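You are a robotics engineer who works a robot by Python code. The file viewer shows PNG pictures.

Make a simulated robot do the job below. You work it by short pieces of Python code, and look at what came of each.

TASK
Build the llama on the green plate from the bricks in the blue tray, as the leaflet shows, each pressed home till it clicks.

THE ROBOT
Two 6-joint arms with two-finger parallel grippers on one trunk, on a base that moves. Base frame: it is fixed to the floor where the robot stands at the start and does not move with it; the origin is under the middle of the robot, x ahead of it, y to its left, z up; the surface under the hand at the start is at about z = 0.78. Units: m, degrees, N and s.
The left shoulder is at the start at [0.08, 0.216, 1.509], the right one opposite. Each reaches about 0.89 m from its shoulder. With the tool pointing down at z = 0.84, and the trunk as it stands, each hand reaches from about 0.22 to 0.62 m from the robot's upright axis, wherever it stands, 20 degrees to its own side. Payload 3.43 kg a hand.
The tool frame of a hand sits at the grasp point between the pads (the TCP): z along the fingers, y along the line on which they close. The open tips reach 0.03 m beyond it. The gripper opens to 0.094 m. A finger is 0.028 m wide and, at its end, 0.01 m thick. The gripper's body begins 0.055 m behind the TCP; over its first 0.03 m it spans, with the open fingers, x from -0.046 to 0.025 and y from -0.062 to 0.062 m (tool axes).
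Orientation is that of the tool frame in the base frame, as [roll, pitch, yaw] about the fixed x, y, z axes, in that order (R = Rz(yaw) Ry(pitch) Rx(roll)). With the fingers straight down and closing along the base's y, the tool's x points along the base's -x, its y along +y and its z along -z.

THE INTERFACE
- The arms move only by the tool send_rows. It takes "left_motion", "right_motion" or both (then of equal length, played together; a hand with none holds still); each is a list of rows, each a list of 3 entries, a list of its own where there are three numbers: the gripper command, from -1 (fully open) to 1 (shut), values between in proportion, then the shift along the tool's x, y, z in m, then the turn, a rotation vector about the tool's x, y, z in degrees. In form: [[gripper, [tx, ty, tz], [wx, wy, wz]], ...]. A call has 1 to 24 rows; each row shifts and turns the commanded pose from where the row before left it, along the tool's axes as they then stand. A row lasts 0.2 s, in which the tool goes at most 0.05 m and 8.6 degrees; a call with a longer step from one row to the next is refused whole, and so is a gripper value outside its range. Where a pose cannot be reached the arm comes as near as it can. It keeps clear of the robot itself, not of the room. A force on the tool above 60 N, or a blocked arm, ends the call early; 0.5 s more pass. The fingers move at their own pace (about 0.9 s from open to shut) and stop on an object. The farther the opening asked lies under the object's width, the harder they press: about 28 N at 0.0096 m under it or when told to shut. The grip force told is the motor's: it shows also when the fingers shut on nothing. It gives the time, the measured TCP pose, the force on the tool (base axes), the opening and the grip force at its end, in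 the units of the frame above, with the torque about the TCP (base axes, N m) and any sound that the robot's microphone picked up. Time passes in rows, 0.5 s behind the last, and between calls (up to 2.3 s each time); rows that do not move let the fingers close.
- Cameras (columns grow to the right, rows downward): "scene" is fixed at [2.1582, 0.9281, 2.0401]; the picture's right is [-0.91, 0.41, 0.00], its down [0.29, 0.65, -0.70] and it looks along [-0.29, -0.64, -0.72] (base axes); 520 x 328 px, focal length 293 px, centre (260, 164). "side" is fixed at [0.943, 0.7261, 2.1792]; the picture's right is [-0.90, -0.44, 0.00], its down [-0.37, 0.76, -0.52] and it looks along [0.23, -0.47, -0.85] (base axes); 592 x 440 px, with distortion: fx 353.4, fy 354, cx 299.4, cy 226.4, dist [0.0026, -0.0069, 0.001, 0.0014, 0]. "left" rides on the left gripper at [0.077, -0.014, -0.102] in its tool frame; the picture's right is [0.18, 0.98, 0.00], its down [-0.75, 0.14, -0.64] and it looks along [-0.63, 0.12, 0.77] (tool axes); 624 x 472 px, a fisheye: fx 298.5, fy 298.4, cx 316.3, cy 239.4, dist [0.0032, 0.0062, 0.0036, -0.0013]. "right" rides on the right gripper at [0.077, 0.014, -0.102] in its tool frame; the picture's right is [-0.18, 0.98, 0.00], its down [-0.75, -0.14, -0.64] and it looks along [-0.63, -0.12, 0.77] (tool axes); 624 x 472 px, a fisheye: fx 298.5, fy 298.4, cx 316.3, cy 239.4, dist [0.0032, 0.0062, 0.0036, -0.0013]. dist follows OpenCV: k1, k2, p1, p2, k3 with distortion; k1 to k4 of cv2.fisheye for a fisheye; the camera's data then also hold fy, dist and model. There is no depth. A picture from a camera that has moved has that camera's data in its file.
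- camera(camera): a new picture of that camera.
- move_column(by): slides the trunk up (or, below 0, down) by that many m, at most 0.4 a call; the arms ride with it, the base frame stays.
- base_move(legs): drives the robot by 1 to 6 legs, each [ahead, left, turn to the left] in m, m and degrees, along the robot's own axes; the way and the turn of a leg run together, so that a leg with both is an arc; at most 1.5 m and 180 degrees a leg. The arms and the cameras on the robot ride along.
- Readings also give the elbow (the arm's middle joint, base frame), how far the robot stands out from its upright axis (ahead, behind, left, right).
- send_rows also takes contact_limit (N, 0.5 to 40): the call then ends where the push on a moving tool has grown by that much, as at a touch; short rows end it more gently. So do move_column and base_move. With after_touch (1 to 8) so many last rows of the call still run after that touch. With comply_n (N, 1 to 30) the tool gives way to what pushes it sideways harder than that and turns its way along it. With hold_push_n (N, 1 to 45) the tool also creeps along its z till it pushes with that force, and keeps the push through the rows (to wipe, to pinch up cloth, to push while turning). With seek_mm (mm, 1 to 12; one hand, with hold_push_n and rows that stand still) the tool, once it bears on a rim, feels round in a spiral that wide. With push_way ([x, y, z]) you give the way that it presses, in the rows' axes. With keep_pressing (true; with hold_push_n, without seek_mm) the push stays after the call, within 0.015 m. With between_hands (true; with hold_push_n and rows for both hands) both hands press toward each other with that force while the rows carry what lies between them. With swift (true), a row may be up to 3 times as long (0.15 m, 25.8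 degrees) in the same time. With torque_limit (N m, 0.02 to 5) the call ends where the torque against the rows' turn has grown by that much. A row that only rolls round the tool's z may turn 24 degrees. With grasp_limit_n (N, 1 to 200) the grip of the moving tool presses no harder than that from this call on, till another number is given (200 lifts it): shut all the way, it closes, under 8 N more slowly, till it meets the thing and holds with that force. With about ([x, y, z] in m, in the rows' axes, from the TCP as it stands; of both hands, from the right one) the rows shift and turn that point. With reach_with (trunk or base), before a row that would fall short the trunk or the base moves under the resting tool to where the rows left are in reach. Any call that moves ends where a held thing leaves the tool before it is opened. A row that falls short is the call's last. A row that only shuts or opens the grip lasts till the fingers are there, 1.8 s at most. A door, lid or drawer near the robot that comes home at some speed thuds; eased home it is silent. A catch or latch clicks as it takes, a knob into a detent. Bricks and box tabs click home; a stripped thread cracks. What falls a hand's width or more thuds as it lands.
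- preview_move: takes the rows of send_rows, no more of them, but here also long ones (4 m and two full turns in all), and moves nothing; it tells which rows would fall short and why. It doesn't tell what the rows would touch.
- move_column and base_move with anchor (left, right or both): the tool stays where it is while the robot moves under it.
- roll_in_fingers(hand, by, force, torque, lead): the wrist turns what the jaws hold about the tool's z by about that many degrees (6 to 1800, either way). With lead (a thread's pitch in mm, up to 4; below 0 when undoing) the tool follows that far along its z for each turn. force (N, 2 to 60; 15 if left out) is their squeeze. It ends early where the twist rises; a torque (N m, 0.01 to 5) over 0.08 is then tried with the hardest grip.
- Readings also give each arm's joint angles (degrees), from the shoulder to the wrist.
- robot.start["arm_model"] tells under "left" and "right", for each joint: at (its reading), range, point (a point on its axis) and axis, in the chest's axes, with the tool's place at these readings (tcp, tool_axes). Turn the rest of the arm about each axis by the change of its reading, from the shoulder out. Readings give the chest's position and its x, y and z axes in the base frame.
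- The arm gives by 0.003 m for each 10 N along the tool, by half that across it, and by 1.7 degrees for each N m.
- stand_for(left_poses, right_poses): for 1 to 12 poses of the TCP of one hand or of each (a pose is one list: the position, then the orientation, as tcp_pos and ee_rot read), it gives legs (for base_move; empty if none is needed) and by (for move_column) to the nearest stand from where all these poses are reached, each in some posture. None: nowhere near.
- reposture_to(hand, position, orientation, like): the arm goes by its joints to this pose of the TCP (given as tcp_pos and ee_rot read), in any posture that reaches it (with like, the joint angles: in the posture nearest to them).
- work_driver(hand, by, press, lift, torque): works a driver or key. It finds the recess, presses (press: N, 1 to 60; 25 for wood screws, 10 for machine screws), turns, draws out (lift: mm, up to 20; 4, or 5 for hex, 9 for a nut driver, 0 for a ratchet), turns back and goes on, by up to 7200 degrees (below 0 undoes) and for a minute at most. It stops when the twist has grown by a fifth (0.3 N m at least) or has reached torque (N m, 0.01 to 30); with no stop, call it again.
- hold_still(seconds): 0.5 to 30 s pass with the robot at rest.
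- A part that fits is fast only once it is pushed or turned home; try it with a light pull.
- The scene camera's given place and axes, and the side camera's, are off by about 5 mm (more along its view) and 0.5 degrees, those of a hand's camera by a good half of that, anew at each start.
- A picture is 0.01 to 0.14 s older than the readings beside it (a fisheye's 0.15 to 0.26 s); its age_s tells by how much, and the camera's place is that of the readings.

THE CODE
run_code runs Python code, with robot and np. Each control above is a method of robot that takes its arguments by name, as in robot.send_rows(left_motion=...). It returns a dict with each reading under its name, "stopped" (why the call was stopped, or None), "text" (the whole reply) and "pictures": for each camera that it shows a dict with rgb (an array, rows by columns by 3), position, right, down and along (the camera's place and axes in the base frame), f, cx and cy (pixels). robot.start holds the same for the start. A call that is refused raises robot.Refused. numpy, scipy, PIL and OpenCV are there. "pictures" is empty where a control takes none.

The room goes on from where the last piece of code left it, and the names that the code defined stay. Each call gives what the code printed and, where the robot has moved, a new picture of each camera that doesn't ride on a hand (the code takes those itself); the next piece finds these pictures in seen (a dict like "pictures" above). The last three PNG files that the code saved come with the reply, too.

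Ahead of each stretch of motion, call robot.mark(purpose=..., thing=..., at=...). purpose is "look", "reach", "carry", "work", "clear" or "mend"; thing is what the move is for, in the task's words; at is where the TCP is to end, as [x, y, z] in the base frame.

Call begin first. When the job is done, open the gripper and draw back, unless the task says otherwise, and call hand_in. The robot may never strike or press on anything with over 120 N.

Request:
begin()

```text
The code runs in /workdir/runs/start0.
t: 0.0
left_tcp_pos: [0.4964, 0.1766, 0.9949]
left_ee_rot: [-180.0, 0.0, -180.0]
left_wrist_force: [0.3, -0.4, -0.1]
left_wrist_torque: [-0.02, -0.02, 0.0]
left_width: 0.0938
left_grasp_force: 0.0
left_joint angles: [-5.2, 10.2, 0.0, 94.0, 0.0, -104.1, 5.2]
left_elbow: [0.179, 0.2034, 1.161]
right_tcp_pos: [0.4855, -0.2309, 1.049]
right_ee_rot: [-180.0, 0.0, -180.0]
right_wrist_force: [-0.1, 0.0, -0.5]
right_wrist_torque: [-0.01, 0.01, 0.01]
right_width: 0.0939
right_grasp_force: 0.0
right_joint angles: [2.2, 10.0, 0.0, 104.0, 0.0, -114.0, -2.2]
right_elbow: [0.1799, -0.2193, 1.1556]
trunk travel left (down, up): [-0.84, 0.0]
robot x, y, heading: [0.0049, -0.0024, -0.1]
stands out: [0.542, 0.332, 0.304, 0.305]
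chest position: [0.0005, 0.0, 1.5073]
chest axes: [[1.0, 0.0, -0.0002], [0.0, 1.0, 0.0], [0.0002, 0.0, 1.0]]
at 0 s; pictures: scene, side
```

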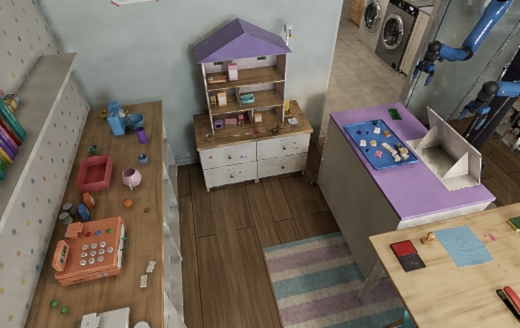

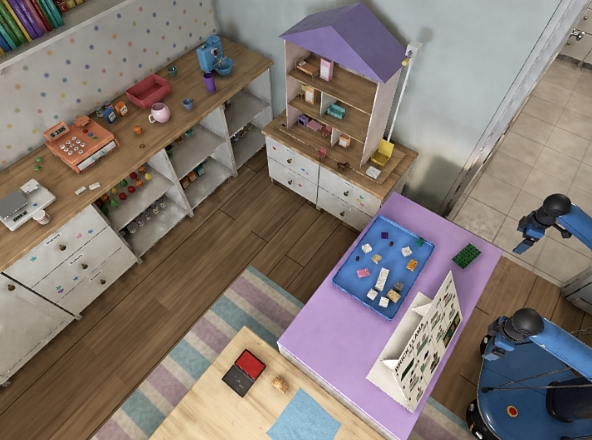

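```python
from PIL import Image
import cv2
print(robot.start.keys())
pics={}
for c in ['scene','side','left','right']:
    r=robot.camera(camera=c)
    p=r['pictures'][c]; pics[c]=p
    print(c,{k:v for k,v in p.items() if k!='rgb'})
Image.fromarray(pics['left']['rgb']).save('l.png')
Image.fromarray(pics['right']['rgb']).save('r.png')
Image.fromarray(pics['side']['rgb'][170:440,290:560]).resize((1080,1080),Image.LANCZOS).save('s.png')
print(robot.start['arm_model'])
```

```text
dict_keys(['stopped', 'text', 't', 'left_tcp_pos', 'left_ee_rot', 'left_wrist_force', 'left_wrist_torque', 'left_width', 'left_grasp_force', 'left_joint angles', 'left_elbow', 'right_tcp_pos', 'right_ee_rot', 'right_wrist_force', 'right_wrist_torque', 'right_width', 'right_grasp_force', 'right_joint angles', 'right_elbow', 'trunk travel left (down, up)', 'robot x, y, heading', 'stands out', 'chest position', 'chest axes', 'pictures', 'arm_model'])
scene {'position': array([2.1582, 0.9281, 2.0401]), 'right': array([-0.9124,  0.4094,  0.    ]), 'down': array([ 0.2935,  0.654 , -0.6972]), 'along': array([-0.2854, -0.6361, -0.7169]), 'f': 293.2, 'cx': 260.0, 'cy': 164.0, 'age_s': 0.077}
side {'position': array([0.943 , 0.7261, 2.1792]), 'right': array([-0.898, -0.44 ,  0.   ]), 'down': array([-0.3747,  0.7649, -0.524 ]), 'along': array([ 0.2305, -0.4705, -0.8517]), 'f': 353.4, 'cx': 299.4, 'cy': 226.4, 'fy': 354.0, 'dist': array([ 0.0026, -0.0069,  0.001 ,  0.0014,  0.    ]), 'model': 'radial', 'age_s': 0.06}
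left {'position': array([0.4168, 0.1628, 1.0966]), 'right': array([-1.847e-01,  9.828e-01,  4.000e-04]), 'down': array([0.7537, 0.1414, 0.6418]), 'along': array([ 0.6307,  0.1188, -0.7669]), 'f': 298.5, 'cx': 316.3, 'cy': 239.4, 'fy': 298.4, 'dist': array([ 0.0032,  0.0062,  0.0036, -0.0013]), 'model': 'fisheye', 'age_s': 0.216}
right {'position': array([ 0.4076, -0.2177,  1.1514]), 'right': array([ 1.849e-01,  9.827e-01, -6.000e-04]), 'down': array([ 0.754 , -0.1415,  0.6414]), 'along': array([ 0.6303, -0.1192, -0.7672]), 'f': 298.5, 'cx': 316.3, 'cy': 239.4, 'fy': 298.4, 'dist': array([ 0.0032,  0.0062,  0.0036, -0.0013]), 'model': 'fisheye', 'age_s': 0.206}
{'left': {'at': [-5.22, 10.16, 0.0, 93.97, 0.0, -104.12, 5.22], 'range': [[-107.0, 107.0], [-66.0, 124.0], [0.0, 0.0], [2.0, 147.0], [-164.0, 164.0], [-115.0, 115.0], [-172.0, 172.0]], 'point': [[0.0797, 0.2156, 0.1021], [0.0797, 0.2156, 0.0002], [0.0988, 0.2139, -0.1068], [0.1797, 0.2065, -0.35], [0.2868, 0.1967, -0.3611], [0.4953, 0.1776, -0.3083], [0.4954, 0.1776, -0.3783]], 'axis': [[-0.0002, 0.0, 1.0], [-0.0911, -0.9958, 0.0], [0.0, 0.0, 0.0], [-0.0911, -0.9958, 0.0], [-0.9657, 0.0883, -0.2442], [-0.0911, -0.9958, -0.0001], [-0.0002, 0.0, 1.0]], 'slides': [False, False, False, False, False, False, False], 'tcp': [0.4954, 0.1776, -0.5133], 'tool_axes': [[-1.0, 0.0, -0.0002], [0.0, 1.0, 0.0], [0.0002, 0.0, -1.0]]}, 'right': {'at': [2.15, 10.0, 0.0, 104.03, 0.0, -114.04, -2.15], 'range': [[-107.0, 107.0], [-66.0, 124.0], [0.0, 0.0], [2.0, 147.0], [-164.0, 164.0], [-115.0, 115.0], [-172.0, 172.0]], 'point': [[0.0797, -0.2156, 0.1021], [0.0797, -0.2156, 0.0002], [0.0986, -0.2163, -0.1068], [0.1791, -0.2194, -0.3503], [0.2869, -0.2234, -0.3426], [0.484, -0.2308, -0.2546], [0.484, -0.2308, -0.3246]], 'axis': [[0.0002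, 0.0, -1.0], [-0.0376, -0.9993, 0.0], [0.0, 0.0, 0.0], [-0.0376, -0.9993, 0.0], [0.9126, -0.0343, 0.4075], [-0.0376, -0.9993, 0.0001], [0.0002, -0.0001, -1.0]], 'slides': [False, False, False, False, False, False, False], 'tcp': [0.484, -0.2308, -0.4596], 'tool_axes': [[-1.0, 0.0, -0.0002], [0.0, 1.0, -0.0001], [0.0002, -0.0001, -1.0]]}}
at 0 s; pictures: l.png, r.png, s.png
```

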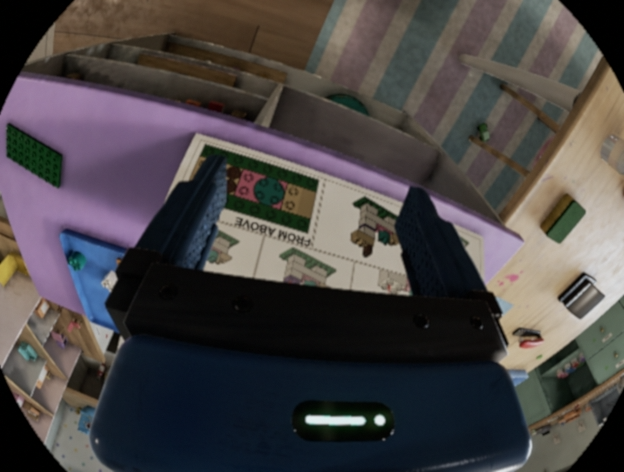

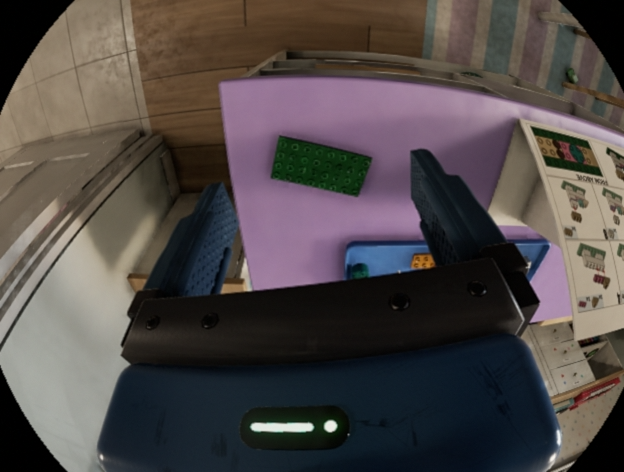

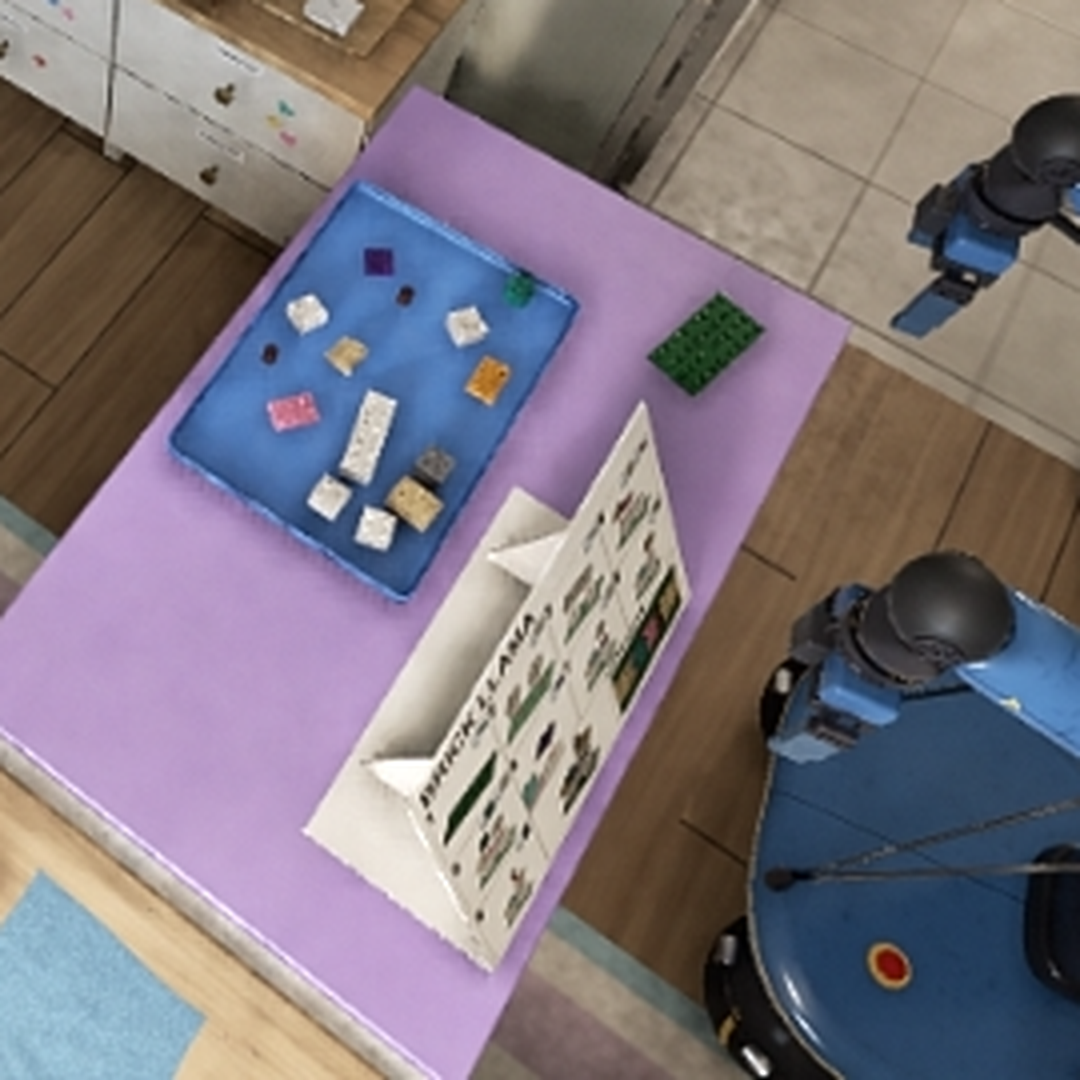

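```python
from scipy.spatial.transform import Rotation as Rot
def KD(p):
    K=np.array([[p['f'],0,p['cx']],[0,p.get('fy',p['f']),p['cy']],[0,0,1.]])
    return K,np.array(p.get('dist',np.zeros(5)),float)
def camR(p): return np.array([p['right'],p['down'],p['along']]).T
def ray(p,uv):
    K,D=KD(p); uv=np.array(uv,float).reshape(-1,1,2)
    if p.get('model')=='fisheye':
        x=(uv[:,0,0]-K[0,2])/K[0,0]; y=(uv[:,0,1]-K[1,2])/K[1,1]
        td=np.hypot(x,y); th=td.copy()
        for i in range(20): th=td/(1+D[0]*th**2+D[1]*th**4+D[2]*th**6+D[3]*th**8)
        s=np.sin(th)/np.maximum(td,1e-9)
        d=np.c_[x*s,y*s,np.cos(th)]
    else:
        n=cv2.undistortPoints(uv,K,D).reshape(-1,2); d=np.c_[n,np.ones(len(n))]
        d/=np.linalg.norm(d,axis=1)[:,None]
    return d@camR(p).T
def proj(p,P):
    K,D=KD(p); P=np.array(P,float); sh=P.shape[:-1]
    c=(P.reshape(-1,3)-p['position'])@camR(p)
    if p.get('model')=='fisheye':
        r=np.hypot(c[:,0],c[:,1]); th=np.arctan2(r,c[:,2])
        td=th*(1+D[0]*th**2+D[1]*th**4+D[2]*th**6+D[3]*th**8); s=td/np.maximum(r,1e-12)
        x=c[:,0]*s;y=c[:,1]*s
    else:
        a=c[:,0]/c[:,2];b=c[:,1]/c[:,2];r2=a*a+b*b
        k=1+D[0]*r2+D[1]*r2**2+D[4]*r2**3
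        x=a*k+2*D[2]*a*b+D[3]*(r2+2*a*a); y=b*k+D[2]*(r2+2*b*b)+2*D[3]*a*b
    return np.c_[x*K[0,0]+K[0,2],y*K[1,1]+K[1,2]].reshape(sh+(2,))
def onz(p,uv,z):
    d=ray(p,uv); t=(z-p['position'][2])/d[:,2]
    return p['position']+d*t[:,None]
def tri(obs):
    A=np.zeros((3,3));b=np.zeros(3)
    for p,uv in obs:
        d=ray(p,uv)[0];M=np.eye(3)-np.outer(d,d);A+=M;b+=M@p['position']
    X=np.linalg.solve(A,b)
    return X,[np.round(proj(p,X)-uv,1) for p,uv in obs]
def planeview(p,O,U,V,w,h,res):
    # O = corner top left; U right, V down (unit), size in m
    i,j=np.meshgrid(np.arange(int(w/res)),np.arange(int(h/res)))
    P=np.array(O)+i[...,None]*res*np.array(U)+j[...,None]*res*np.array(V)
    m=proj(p,P).astype(np.float32)
    return cv2.remap(p['rgb'],m[...,0],m[...,1],cv2.INTER_CUBIC)
def crop(p,x0,y0,x1,y1,s,name=None):
    im=cv2.resize(p['rgb'][y0:y1,x0:x1],None,fx=s,fy=s,interpolation=cv2.INTER_CUBIC)
    if name: Image.fromarray(im).save(name)
    return im
np.set_printoptions(precision=4,suppress=True,linewidth=150)
S=pics['side'];L=pics['left'];Rr=pics['right'];C=pics['scene']
def s4(x,y): return (290+(x+.5)/4-.5,170+(y+.5)/4-.5)
print('table corner',tri([(S,s4(851,323)),(Rr,(220,82))]))
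print('plate',tri([(S,s4(720,292)),(Rr,(272,178))]),tri([(S,s4(765,328)),(Rr,(280,136))]),tri([(S,s4(692,396)),(Rr,(372,157))]),tri([(S,s4(648,357)),(Rr,(359,196))]))
print('leaf br',tri([(S,s4(690,597)),(Rr,(520,119)),(L,(196,134))]))
print('leaf bl',tri([(S,s4(492,970)),(L,(484,238))]))
print('leaf tr',tri([(S,s4(643,402)),(Rr,(577,338)),(C,(428,107))]))
print('leaf tl',tri([(S,s4(412,800)),(C,(481,155))]))
print('tray',onz(S,[s4(357,182),s4(578,300),s4(405,600),s4(170,443)],0.80))
print('table',onz(S,[s4(418,88),s4(851,323),(279,343)],0.78))
```

```text
table corner (array([ 0.4445, -0.3559,  0.7493]), [array([ 0.1, -0. ]), array([0.1, 0.1])])
plate (array([ 0.5931, -0.3163,  0.7718]), [array([-0. , -0.4]), array([ 0.9, -1. ])]) (array([ 0.536 , -0.2922,  0.7679]), [array([0.1, 0.1]), array([-0.3,  0.5])]) (array([ 0.5904, -0.173 ,  0.7669]), [array([0.1, 0.2]), array([-0.3,  0.6])]) (array([ 0.6469, -0.1973,  0.7722]), [array([-0. , -0.3]), array([ 0.5, -0.6])])
leaf br (array([0.5455, 0.0523, 0.7817]), [array([ 0.8, -0.7]), array([-0.9,  1.1]), array([ 4.3, -0.2])])
leaf bl (array([0.6283, 0.4649, 0.7794]), [array([0.3, 0.4]), array([-0.7,  0.4])])
leaf tr (array([0.6926, 0.0277, 1.0464]), [array([1.6, 0.3]), array([3.1, 2.6]), array([-1.3,  0.9])])
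leaf tl (array([0.7779, 0.4372, 1.0629]), [array([-0.1,  0.9]), array([-0.4, -0.4])])
tray [[ 1.0102 -0.2546  0.8   ]
 [ 0.7383 -0.2138  0.8   ]
 [ 0.8037  0.1921  0.8   ]
 [ 1.0768  0.1418  0.8   ]]
table [[ 0.99   -0.434   0.78  ]
 [ 0.4554 -0.3326  0.78  ]
 [ 1.1604  0.4619  0.78  ]]
at 0 s; pictures: none, as the robot has not moved
```

```python
def avgcam(c,n=6):
    ps=[robot.camera(camera=c)['pictures'][c] for i in range(n)]
    p=dict(ps[-1]); p['rgb']=np.clip(np.mean([q['rgb'].astype(float) for q in ps],0)+.5,0,255).astype(np.uint8)
    p['diff']=np.abs(ps[0]['rgb'].astype(float)-ps[-1]['rgb']).mean()
    return p
def topview(p,x0,x1,y0,y1,z,res,grid=None):
    im=planeview(p,[x1,y1,z],[0,-1,0],[-1,0,0],y1-y0,x1-x0,res).copy()
    if grid:
        for x in np.arange(np.ceil(x0/grid)*grid,x1,grid):
            j=int((x1-x)/res); cv2.line(im,(0,j),(12,j),(255,255,0),1); cv2.putText(im,'%.2f'%x,(14,j+4),0,0.4,(255,255,0),1)
            for y in np.arange(np.ceil(y0/grid)*grid,y1,grid): cv2.circle(im,(int((y1-y)/res),j),1,(255,255,0),-1)
        for y in np.arange(np.ceil(y0/grid)*grid,y1,grid):
            i=int((y1-y)/res); cv2.line(im,(i,0),(i,12),(255,255,0),1); cv2.putText(im,'%.2f'%y,(i-15,24),0,0.4,(255,255,0),1)
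    return im
def save(im,n): Image.fromarray(im).save(n)
S=avgcam('side',3); print(S['diff'])
save(topview(S,-0.5,2.0,-1.6,0.9,0.0,0.0025,0.2),'a.png')
save(topview(S,0.4,1.2,-0.5,0.55,0.79,0.001,0.1),'b.png')
tl=np.array([0.7779,0.4372,1.0629]);tr=np.array([0.6926,0.0277,1.0464]);bl=np.array([0.6283,0.4649,0.7794])
U=(tr-tl)/np.linalg.norm(tr-tl);V=(bl-tl)/np.linalg.norm(bl-tl)
save(planeview(S,tl,U,V,0.43,0.33,0.0005),'c.png')
print(robot.camera(camera='side')['text'])
```

```text
0.835838963963964
taken
at 0 s; pictures: a.png, b.png, c.png
```

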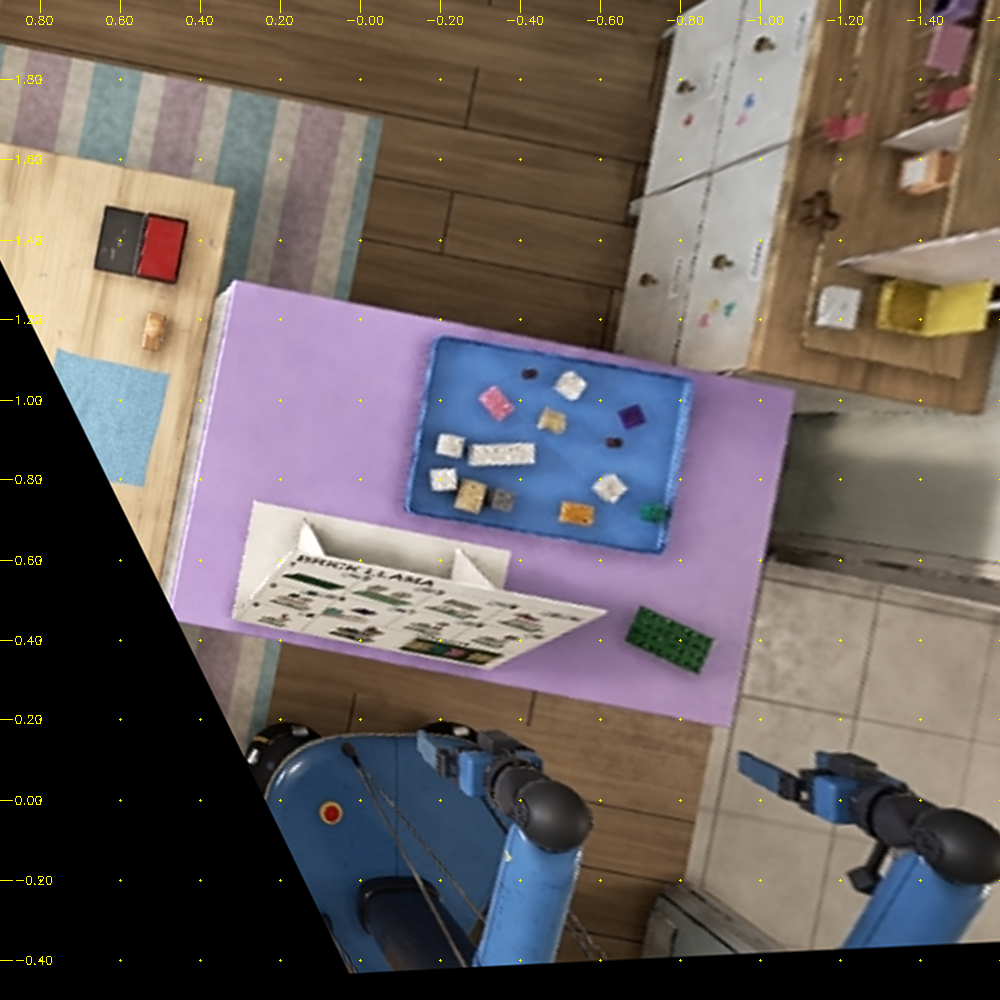

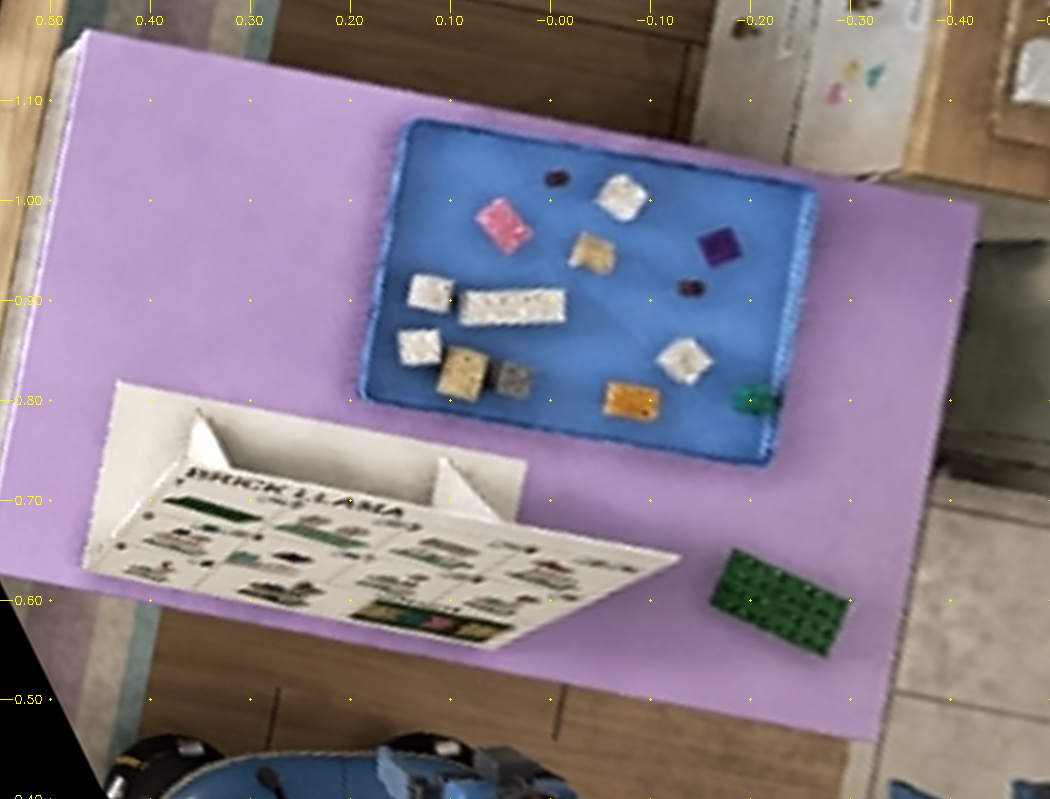

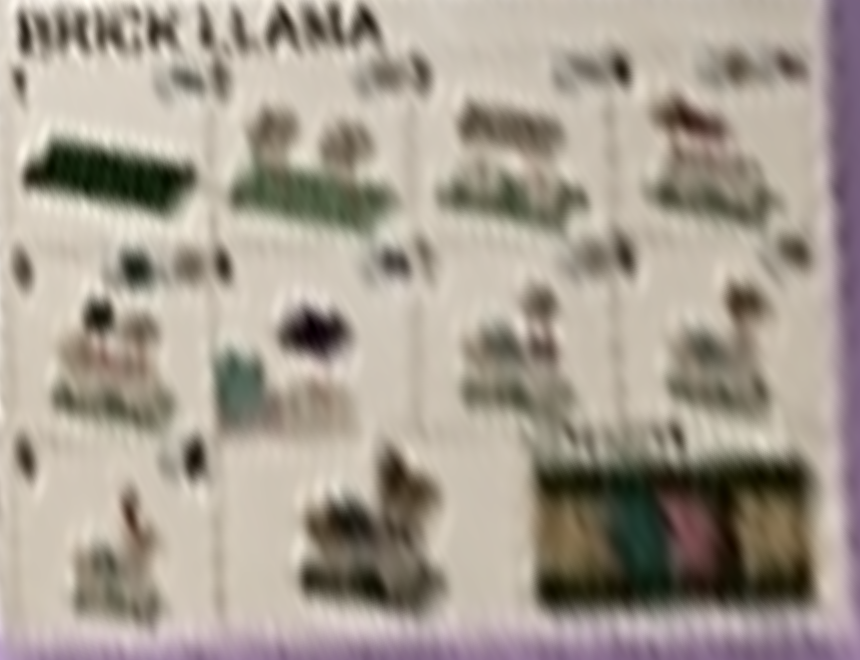

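```python
st=dict(robot.start)
def upd(r):
    for k,v in r.items():
        if k not in('pictures',): st[k]=v
    return r
def E2R(e): return Rot.from_euler('xyz',e,degrees=True).as_matrix()
def R2E(R): return Rot.from_matrix(R).as_euler('xyz',degrees=True)
def pose(h): return np.array(st[h+'_tcp_pos'],float),E2R(st[h+'_ee_rot'])
def Rz(a): return Rot.from_euler('z',a,degrees=True).as_matrix()
def Ry(a): return Rot.from_euler('y',a,degrees=True).as_matrix()
def Rx(a): return Rot.from_euler('x',a,degrees=True).as_matrix()
R0=np.diag([-1.,1,-1])
def down(yaw): return Rz(yaw)@R0
CAM={}
for h in ['left','right']:
    p,R=pose(h); CAM[h]=(R.T@(pics[h]['position']-p),R.T@camR(pics[h])); print(h,CAM[h])
def rows_from(poses,grips,start):
    p,R=start; rows=[]
    for (q,Q),g in zip(poses,grips):
        rows.append([float(g),[float(x) for x in R.T@(q-p)],[float(x) for x in Rot.from_matrix(R.T@Q).as_rotvec(degrees=True)]]); p,R=q,Q
    return rows
def path(start,wps,step=0.04,ang=7.5,blend=0.03,ease=True):
    # dense polyline, corners rounded, eased at both ends
    P=[start]+list(wps); pts=[];qs=[]
    for (a,A),(b,B) in zip(P[:-1],P[1:]):
        rv=Rot.from_matrix(A.T@B).as_rotvec()
        n=max(2,int(40*max(np.linalg.norm(b-a)/step,np.degrees(np.linalg.norm(rv))/ang)))
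        for t in np.arange(n)/n:
            pts.append(a+(b-a)*t); qs.append(Rot.from_matrix(A@Rot.from_rotvec(rv*t).as_matrix()).as_quat())
    pts.append(P[-1][0]);qs.append(Rot.from_matrix(P[-1][1]).as_quat())
    pts=np.array(pts);qs=np.array(qs)
    for i in range(1,len(qs)):
        if qs[i]@qs[i-1]<0: qs[i]*=-1
    k=int(40*blend/step)
    if k>0 and len(wps)>1:
        X=np.c_[pts,qs];Y=X.copy();N=len(X)
        for i in range(N):
            w=min(k,i,N-1-i);Y[i]=X[i-w:i+w+1].mean(0)
        pts,qs=Y[:,:3],Y[:,3:]
    rs=Rot.from_quat(qs)
    ds=np.maximum(np.linalg.norm(np.diff(pts,axis=0),axis=1)/step,np.degrees((rs[:-1].inv()*rs[1:]).magnitude())/ang)
    s=np.r_[0,np.cumsum(ds)];T=s[-1]
    n=1
    while True:
        w=np.array([min(1,0.5*(i+1),0.34*(n-i)) if ease else 1 for i in range(n)])
        if w.sum()>=T: break
        n+=1
    out=[]
    for u in np.cumsum(w)/w.sum()*T:
        out.append((np.array([np.interp(u,s,pts[:,j]) for j in range(3)]),Rot.from_quat([np.interp(u,s,qs[:,j]) for j in range(4)]).as_matrix()))
    return out
G={'left':-1.,'right':-1.}
def gw(w): return float(np.clip(1-2*w/0.094,-1,1))
def brief(r,h):
    print('stopped:',r['stopped'],'| t',r['t'],'pos',r[h+'_tcp_pos'],'rot',r[h+'_ee_rot'],'F',r[h+'_wrist_force'],'T',r[h+'_wrist_torque'],'w',r[h+'_width'],'gf',r[h+'_grasp_force'])
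    known=set(robot.start.keys())
    ex={k:v for k,v in r.items() if k not in known}
    if ex: print('   ',ex)
def go(h,wps,g=None,step=0.04,ang=7.5,blend=0.03,preview=False,ease=True,start=None,**kw):
    s0=start or pose(h)
    ps=path(s0,[(np.array(a,float),b) for a,b in wps],step,ang,blend,ease)
    gg=G[h] if g is None else g
    rows=rows_from(ps,[gg]*len(ps),s0)
    if preview:
        if len(ps)>24:
            idx=np.unique(np.linspace(0,len(ps)-1,24).round().astype(int)); rows=rows_from([ps[i] for i in idx],[gg]*len(idx),s0)
        r=robot.preview_move(**{h+'_motion':rows}); print(len(ps),r['text']); return r
    G[h]=gg
    for i in range(0,len(rows),24):
        r=upd(robot.send_rows(**{h+'_motion':rows[i:i+24]},**kw))
        if r['stopped']: break
    brief(r,h); return r
def tool_for_cam(h,cpos,cR):
    t,Q=CAM[h]; R=cR@Q.T; R=Rot.from_matrix(R).as_matrix(); return cpos-R@t,R
V=V-U*(U@V);V/=np.linalg.norm(V);N=np.cross(U,V);print(U,V,N)
ctr=tl+U*0.21+V*0.165
cR=np.array([-U,-V,N]).T@Rx(-19)
print(cR)
lookL=tool_for_cam('left',ctr-N*0.27,cR);print(lookL[0],R2E(lookL[1]))
go('left',[lookL],preview=True)
```

```text
left (array([ 0.0796, -0.0138, -0.1017]), array([[ 0.1847, -0.7537, -0.6307],
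       [ 0.9828,  0.1414,  0.1188],
       [-0.0004, -0.6418,  0.7669]]))
right (array([ 0.0779,  0.0132, -0.1024]), array([[-0.1849, -0.754 , -0.6303],
       [ 0.9827, -0.1415, -0.1192],
       [ 0.0006, -0.6414,  0.7672]]))
[-0.2038 -0.9782 -0.0394] [-0.4562  0.1305 -0.8803] [ 0.8662 -0.1614 -0.4729]
[[ 0.2038  0.1493  0.9676]
 [ 0.9782 -0.0708 -0.1951]
 [ 0.0394  0.9862 -0.1605]]
[0.5508 0.2706 1.0129] [168.1157  39.4079 152.4718]
8 every row is in reach
at 0 s; pictures: scene, side
```

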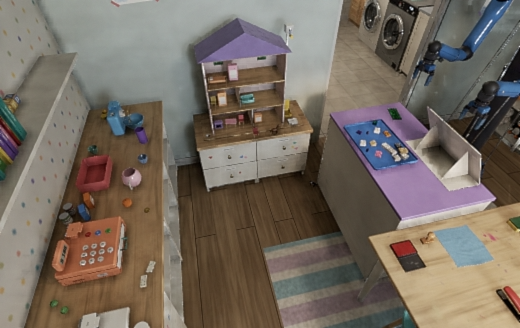

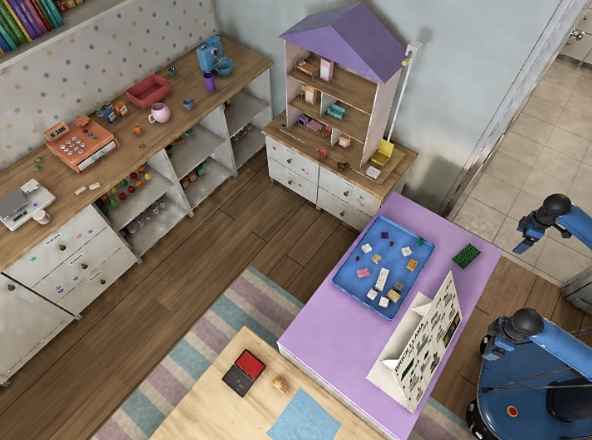

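```python
robot.mark(purpose='look',thing='leaflet',at=[float(x) for x in lookL[0]])
r=go('left',[lookL])
print(r['text'])
L1=avgcam('left',6)
save(cv2.resize(L1['rgb'][::-1,::-1],None,fx=2,fy=2,interpolation=cv2.INTER_CUBIC),'a.png')
save(planeview(L1,tl-U*0.01-V*0.01,U,V,0.45,0.34,0.0003),'b.png')
```

```text
stopped: None | t 2.0 pos [0.5495, 0.2721, 1.0135] rot [168.0, 39.3, 152.6] F [0.1, -0.7, 0.8] T [0.0, 0.0, -0.01] w 0.0938 gf 0.0
    {"left joints allow a turn about the tool's z of": [130.0, -210.0]}
t: 2.0
left_tcp_pos: [0.5495, 0.2721, 1.0135]
left_ee_rot: [168.0, 39.3, 152.6]
left_wrist_force: [0.1, -0.7, 0.8]
left_wrist_torque: [0.0, 0.0, -0.01]
left_width: 0.0938
left_grasp_force: 0.0
left_joint angles: [13.0, -1.6, 0.0, 102.3, 15.9, -62.9, -38.5]
left_elbow: [0.1055, 0.2217, 1.145]
right_tcp_pos: [0.4858, -0.2308, 1.0487]
right_ee_rot: [-180.0, 0.0, -180.0]
right_wrist_force: [-0.5, 0.1, 0.1]
right_wrist_torque: [0.02, -0.01, 0.04]
right_width: 0.0939
right_grasp_force: 0.1
right_joint angles: [2.2, 10.0, 0.0, 103.9, 0.0, -114.0, -2.2]
right_elbow: [0.1799, -0.2193, 1.1556]
left joints allow a turn about the tool's z of: [130.0, -210.0]
trunk travel left (down, up): [-0.84, 0.0]
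robot x, y, heading: [0.0049, -0.0024, -0.1]
stands out: [0.597, 0.332, 0.345, 0.304]
chest position: [0.0005, 0.0001, 1.5073]
chest axes: [[1.0, 0.0, -0.0002], [0.0, 1.0, -0.0001], [0.0002, 0.0001, 1.0]]
at 2 s; pictures: scene, side, a.png, b.png
```

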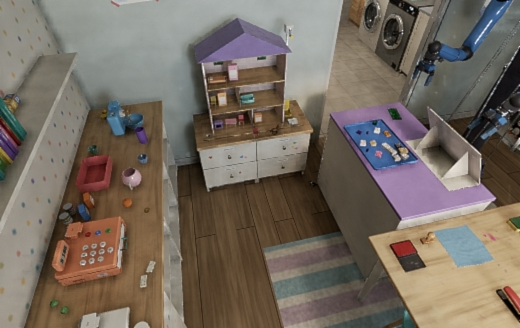

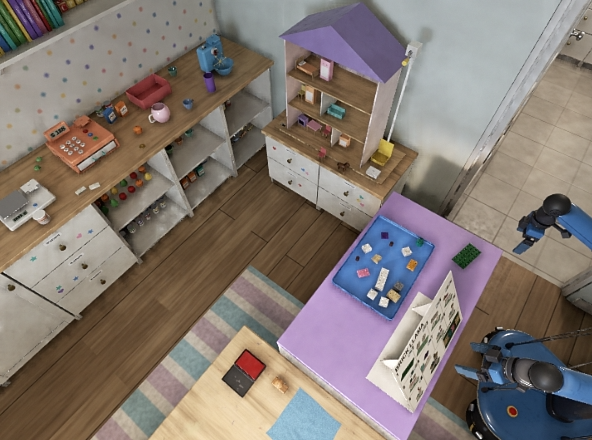

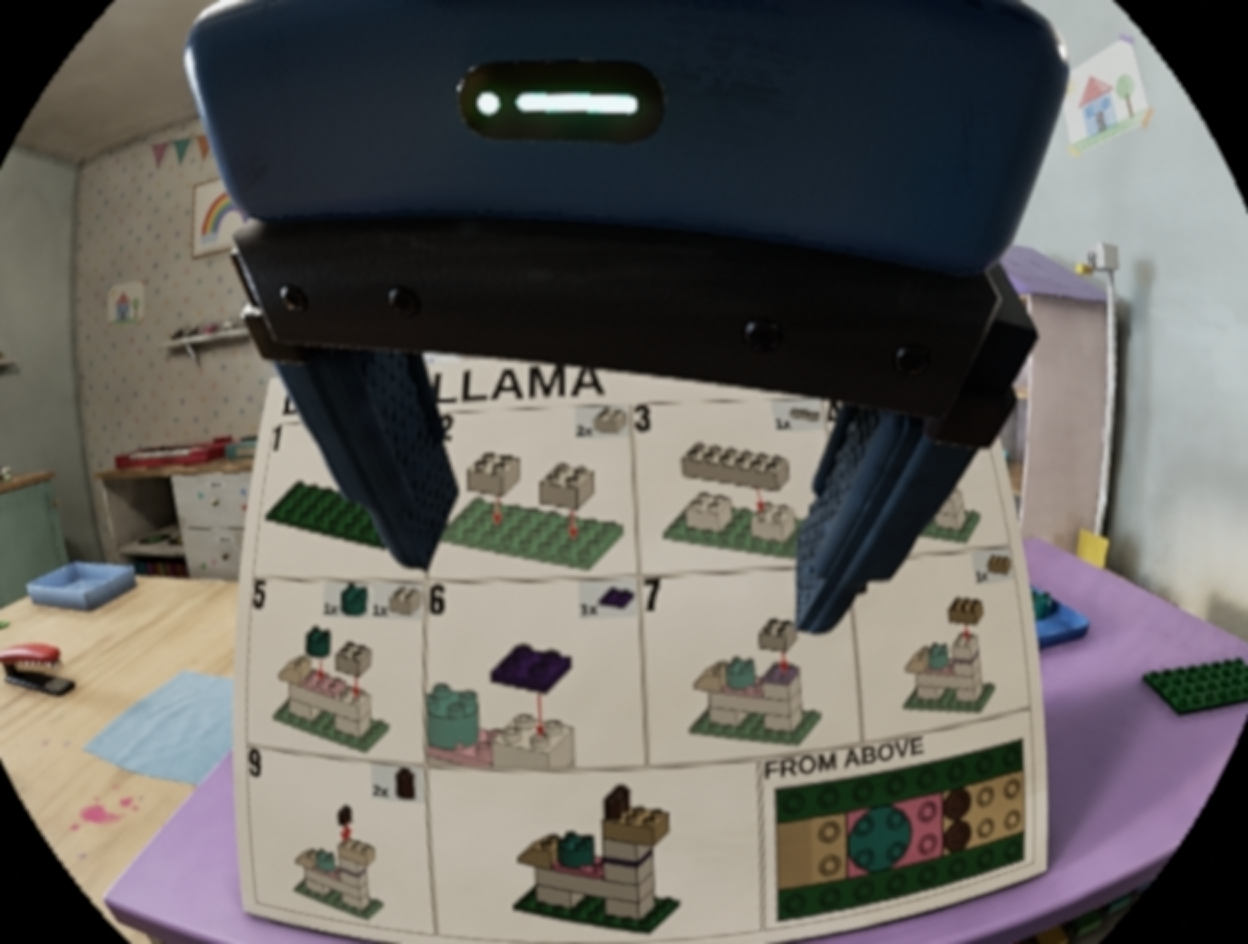

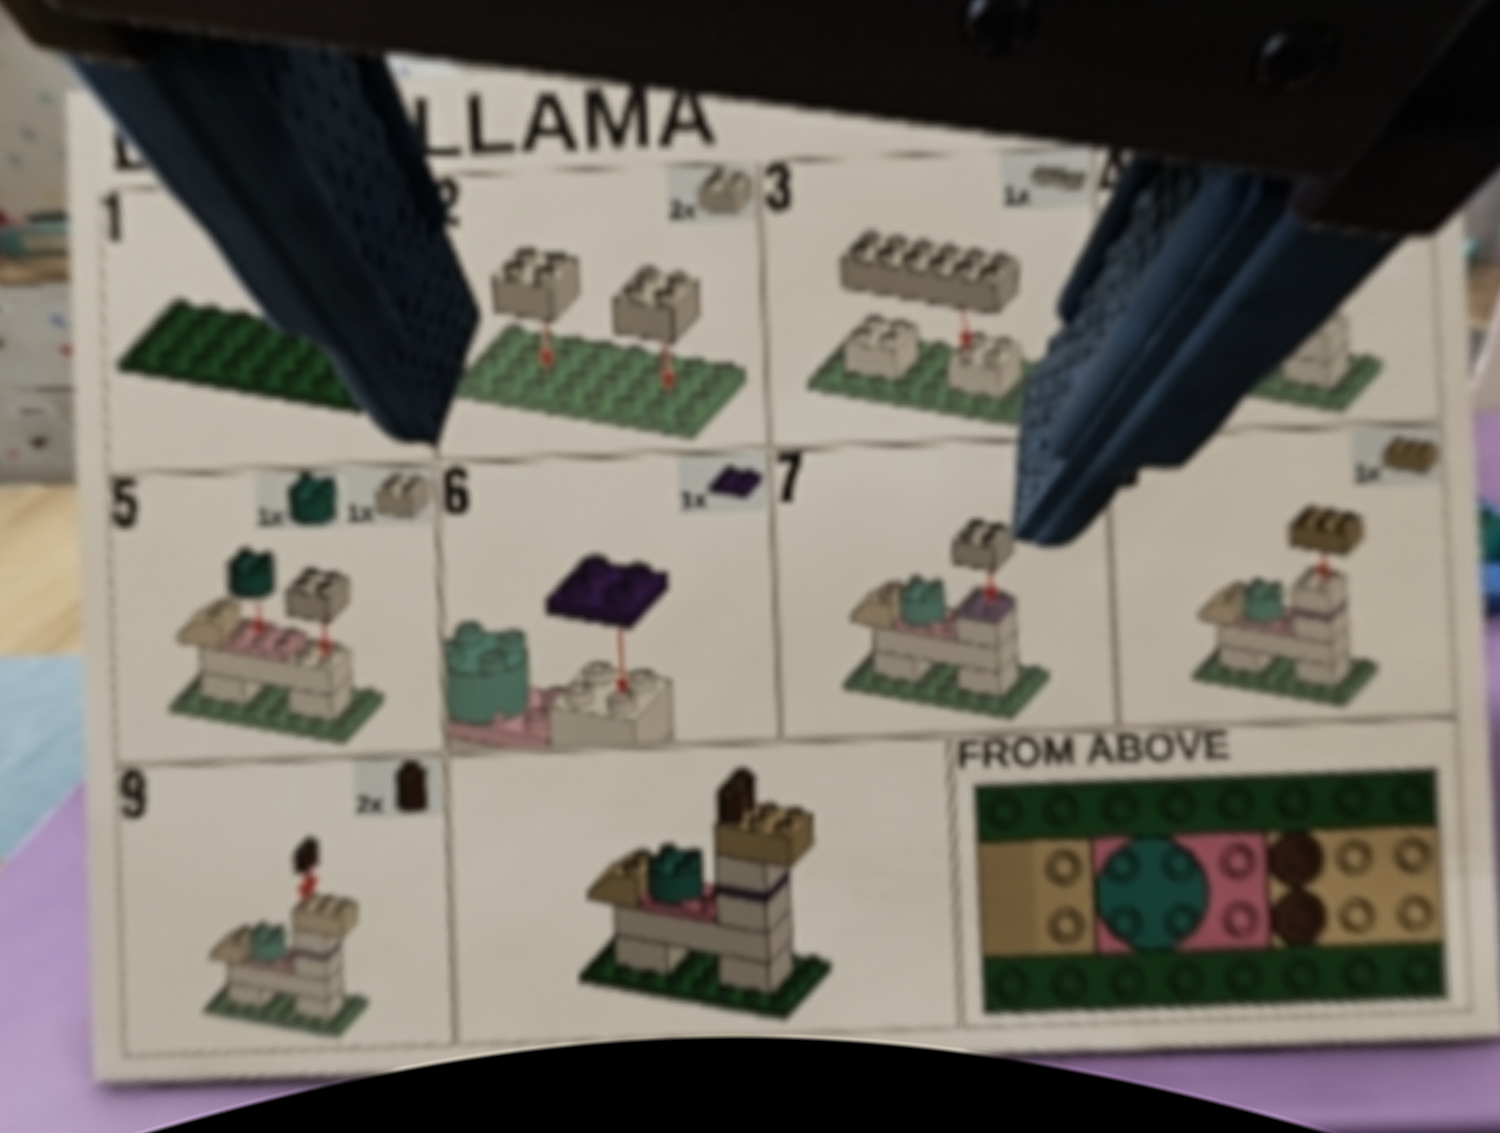

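```python
from scipy.optimize import least_squares
R1=avgcam('right',6)
print(R1['position'],pics['right']['position'])
for h,pp in (('left',L1),('right',R1)):
    p,R=pose(h); print(R.T@(pp['position']-p)); print(R.T@camR(pp))
crop(R1,480,100,624,350,5,'a.png')
save(planeview(R1,tl+U*0.25-V*0.01,U,V,0.2,0.34,0.0003),'b.png')
save(planeview(L1,tl+U*0.13+V*0.21,U,V,0.31,0.105,0.00018),'c.png')
```

```text
[ 0.4078 -0.2176  1.1511] [ 0.4076 -0.2177  1.1514]
[ 0.0783 -0.0147 -0.1022]
[[ 0.1855 -0.7523 -0.6323]
 [ 0.9826  0.1424  0.1188]
 [ 0.0006 -0.6433  0.7656]]
[ 0.078   0.0132 -0.1024]
[[-0.185  -0.7542 -0.6301]
 [ 0.9827 -0.1415 -0.1192]
 [ 0.0007 -0.6413  0.7674]]
at 2 s; pictures: a.png, b.png, c.png
```

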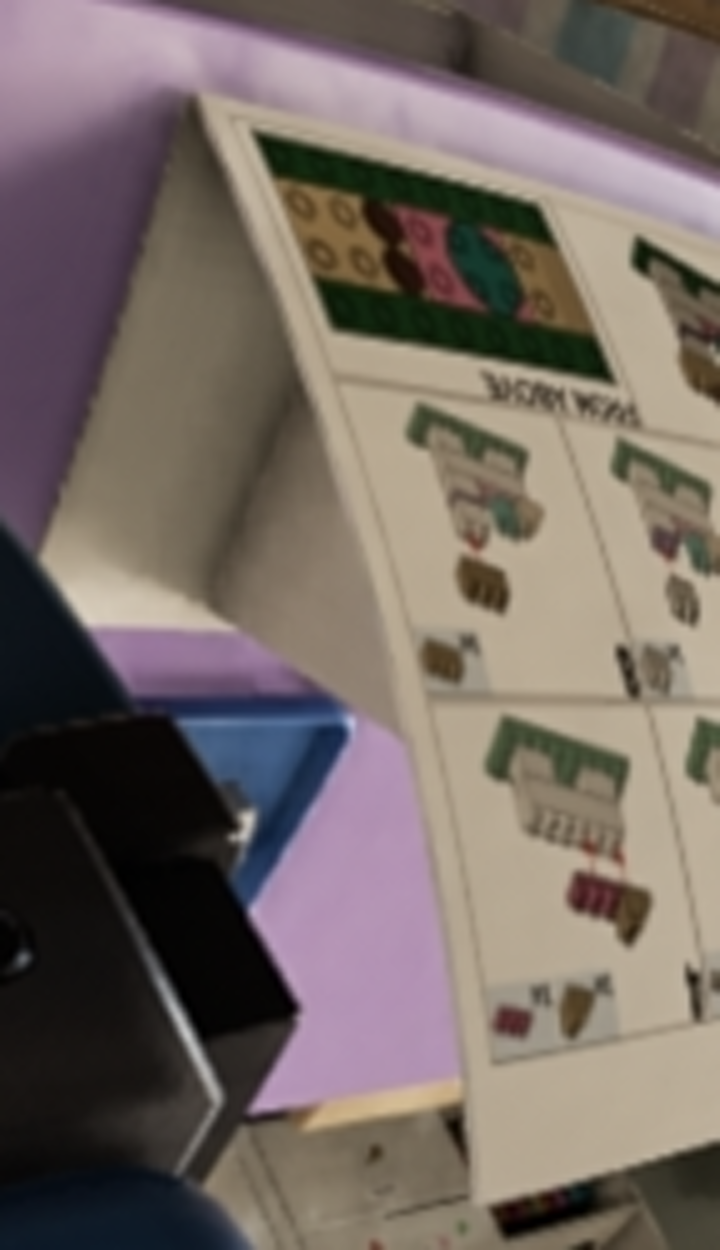

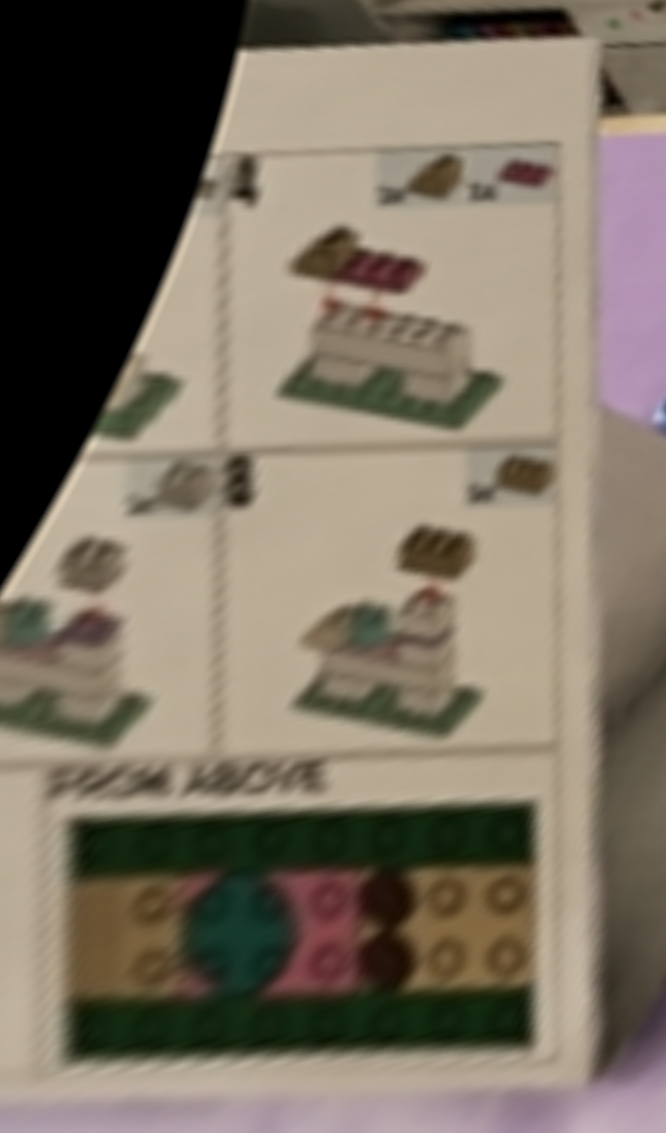

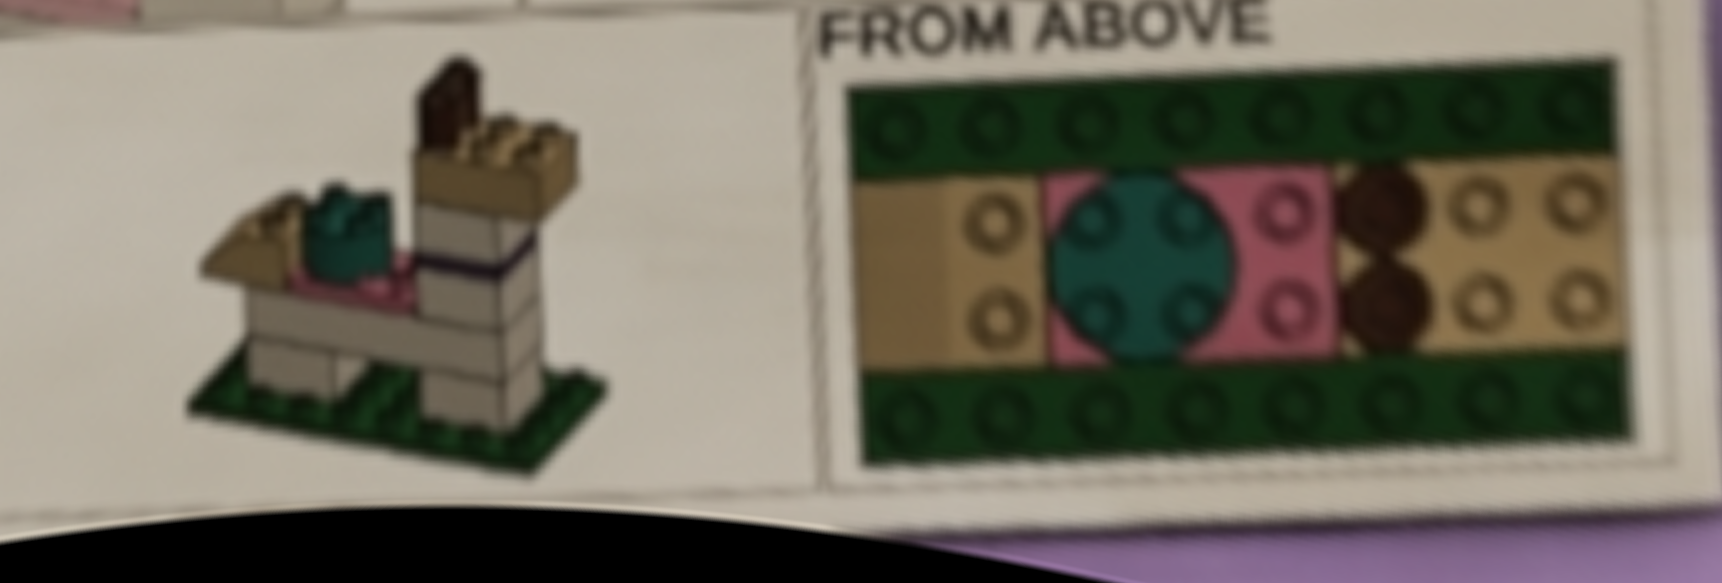

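```python
def f2(x,y): return (623-((x+.5)/2-.5),471-((y+.5)/2-.5))
def c5(x,y): return (480+(x+.5)/5-.5,100+(y+.5)/5-.5)
def pert(p,d):
    q=dict(p);R=camR(p);R2=R@Rot.from_rotvec(d[3:]).as_matrix()
    q['position']=p['position']+R@d[:3];q['right'],q['down'],q['along']=R2.T;return q
def model(x):
    bx,by,bz,yaw,tilt,w,h,px,py,zt,pyaw,tx,ty,tyaw,td,tw=x[:16]
    b=Rz(yaw)@[0,1,0];up=Rz(yaw)@[np.sin(np.radians(tilt)),0,np.cos(np.radians(tilt))]
    br=np.array([bx,by,bz]);M={'br':br,'bl':br+b*w,'tr':br+up*h,'tl':br+up*h+b*w}
    for n,(i,j) in {'p1':(1,-1),'p2':(-1,-1),'p3':(-1,1),'p4':(1,1)}.items(): M[n]=np.array([px,py,zt+0.004])+Rz(pyaw)@[i*.032,j*.064,0]
    T=np.array([tx,ty,zt]);M['t1']=T;M['t2']=T+Rz(tyaw)@[td,0,0];M['t3']=T+Rz(tyaw)@[td,tw,0];M['t4']=T+Rz(tyaw)@[0,tw,0]
    return M
obs=[('s',S,'br',s4(690,597)),('s',S,'bl',s4(492,970)),('s',S,'tr',s4(643,402)),('s',S,'tl',s4(412,800)),
('l',L1,'bl',f2(243,912)),('l',L1,'br',f2(1047,868)),('l',L1,'tl',f2(270,379)),('l',L,'br',(196,134)),('l',L,'bl',(484,238)),
('r',R1,'br',c5(200,97)),('r',R1,'tr',c5(478,1203)),('c',C,'tr',(428,107)),('c',C,'tl',(481,155)),
('s',S,'p1',s4(720,292)),('s',S,'p2',s4(765,328)),('s',S,'p3',s4(692,396)),('s',S,'p4',s4(648,357)),
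('r',R1,'p1',(272,178)),('r',R1,'p2',(280,136)),('r',R1,'p3',(372,157)),('r',R1,'p4',(359,196)),
('l',L,'p2',(8,124)),('l',L,'p3',(62,155)),('l',L,'p4',(59,187)),('l',L,'p1',(7,154)),('l',L1,'p4',f2(1143,680)),('l',L1,'p3',f2(1178,714)),
('s',S,'t1',s4(851,323)),('s',S,'t2',s4(418,88)),('s',S,'t3',(279,343)),('r',R1,'t1',(220,82)),('l',L,'t4',(523,240)),('l',L1,'t4',f2(107,900)),
('c',C,'t1',(399,102)),('c',C,'t2',(331,113)),('c',C,'t3',(401,218)),('c',C,'t4',(495,198))]
sig=np.r_[[.005]*3,[.009]*3]
def res(x):
    M=model(x);d={k:x[16+6*i:22+6*i] for i,k in enumerate('sclr')}
    r=[proj(pert(p,d[k]),M[n])-uv for k,p,n,uv in obs]
    return np.r_[np.ravel(r)/0.7,d['s']/sig,d['c']/sig,d['l']/sig/.55,d['r']/sig/.55]
x0=np.r_[0.5455,0.0523,0.78,-11,28,0.42,0.31,0.595,-0.24,0.77,-24,0.45,-0.34,-11,0.55,0.92,np.zeros(24)]
o=least_squares(res,x0,x_scale='jac');print(o.x[:16]);print(o.x[16:].reshape(4,6));print(np.round(o.fun[:len(obs)*2]*.7,1))
M=model(o.x);TY=o.x[13];RM=Rz(TY)
for k,v in M.items(): print(k,v,RM.T@v)
Sc=pert(S,o.x[16:22]);Cc=pert(C,o.x[22:28]);dS=o.x[16:22].copy();dC=o.x[22:28].copy()
ZT=o.x[9]
def roomview(p,a0,a1,b0,b1,z,res,grid):
    q=dict(p);q['position']=RM.T@p['position']
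    for k in('right','down','along'):q[k]=RM.T@p[k]
    return topview(q,a0,a1,b0,b1,z,res,grid)
save(roomview(Sc,0.48,1.1,-0.3,0.45,ZT+0.02,0.0006,0.05),'a.png')
save(topview(Sc,-0.2,0.5,-0.45,0.45,0.2,0.001,0.05),'b.png')
```

```text
[  0.5458   0.0462   0.7902 -10.9406  29.8706   0.4195   0.3005   0.5909  -0.2482   0.7814 -24.4218   0.4464  -0.3504 -11.0632   0.5493   0.9225]
[[ 0.0004  0.0017 -0.0075  0.0079  0.0033 -0.0004]
 [ 0.0009 -0.0007  0.0017  0.001  -0.0047  0.0017]
 [-0.0046  0.0033 -0.0041 -0.0011  0.0041  0.0029]
 [-0.0025  0.0043 -0.0028 -0.0074 -0.0006 -0.0015]]
[-0.1 -0.7  0.8  0.4  0.4 -0.5 -0.3  1.7  0.3  0.1 -0.2  0.1 -0.8 -0.5  0.6  0.2 -0.5  0.  -0.3 -0.2  0.6  0.3 -0.6 -0.8 -0.1  0.2 -1.  -0.1 -0.3
  0.6  0.3  0.2 -0.6 -0.3 -0.2 -0.6 -0.2  0.   0.7  0.6 -0.8 -0.2 -0.5 -1.7  0.1 -0.5  0.4  0.4  0.5  1.5  0.8  0.9 -0.9 -0.5  0.4 -0.2  0.5 -0.3
 -0.3 -1.2  0.1  0.5 -0.1  1.8  0.6 -1.6  0.7  0.7  0.  -0.3  0.9 -0.  -0.7  0.2]
br [0.5458 0.0462 0.7902] [0.5268 0.1501 0.7902]
bl [0.6254 0.4581 0.7902] [0.5259 0.5696 0.7902]
tr [0.6927 0.0178 1.0509] [0.6765 0.1504 1.0509]
tl [0.7724 0.4297 1.0509] [0.6756 0.5699 1.0509]
p1 [ 0.5936 -0.3197  0.7854] [ 0.6439 -0.1998  0.7854]
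p2 [ 0.5353 -0.2932  0.7854] [ 0.5816 -0.1851  0.7854]
p3 [ 0.5882 -0.1767  0.7854] [ 0.6112 -0.0605  0.7854]
p4 [ 0.6465 -0.2031  0.7854] [ 0.6735 -0.0753  0.7854]
t1 [ 0.4464 -0.3504  0.7814] [ 0.5054 -0.2582  0.7814]
t2 [ 0.9855 -0.4558  0.7814] [ 1.0547 -0.2582  0.7814]
t3 [1.1626 0.4495 0.7814] [1.0547 0.6643 0.7814]
t4 [0.6235 0.555  0.7814] [0.5054 0.6643 0.7814]
at 2 s; pictures: a.png, b.png
```

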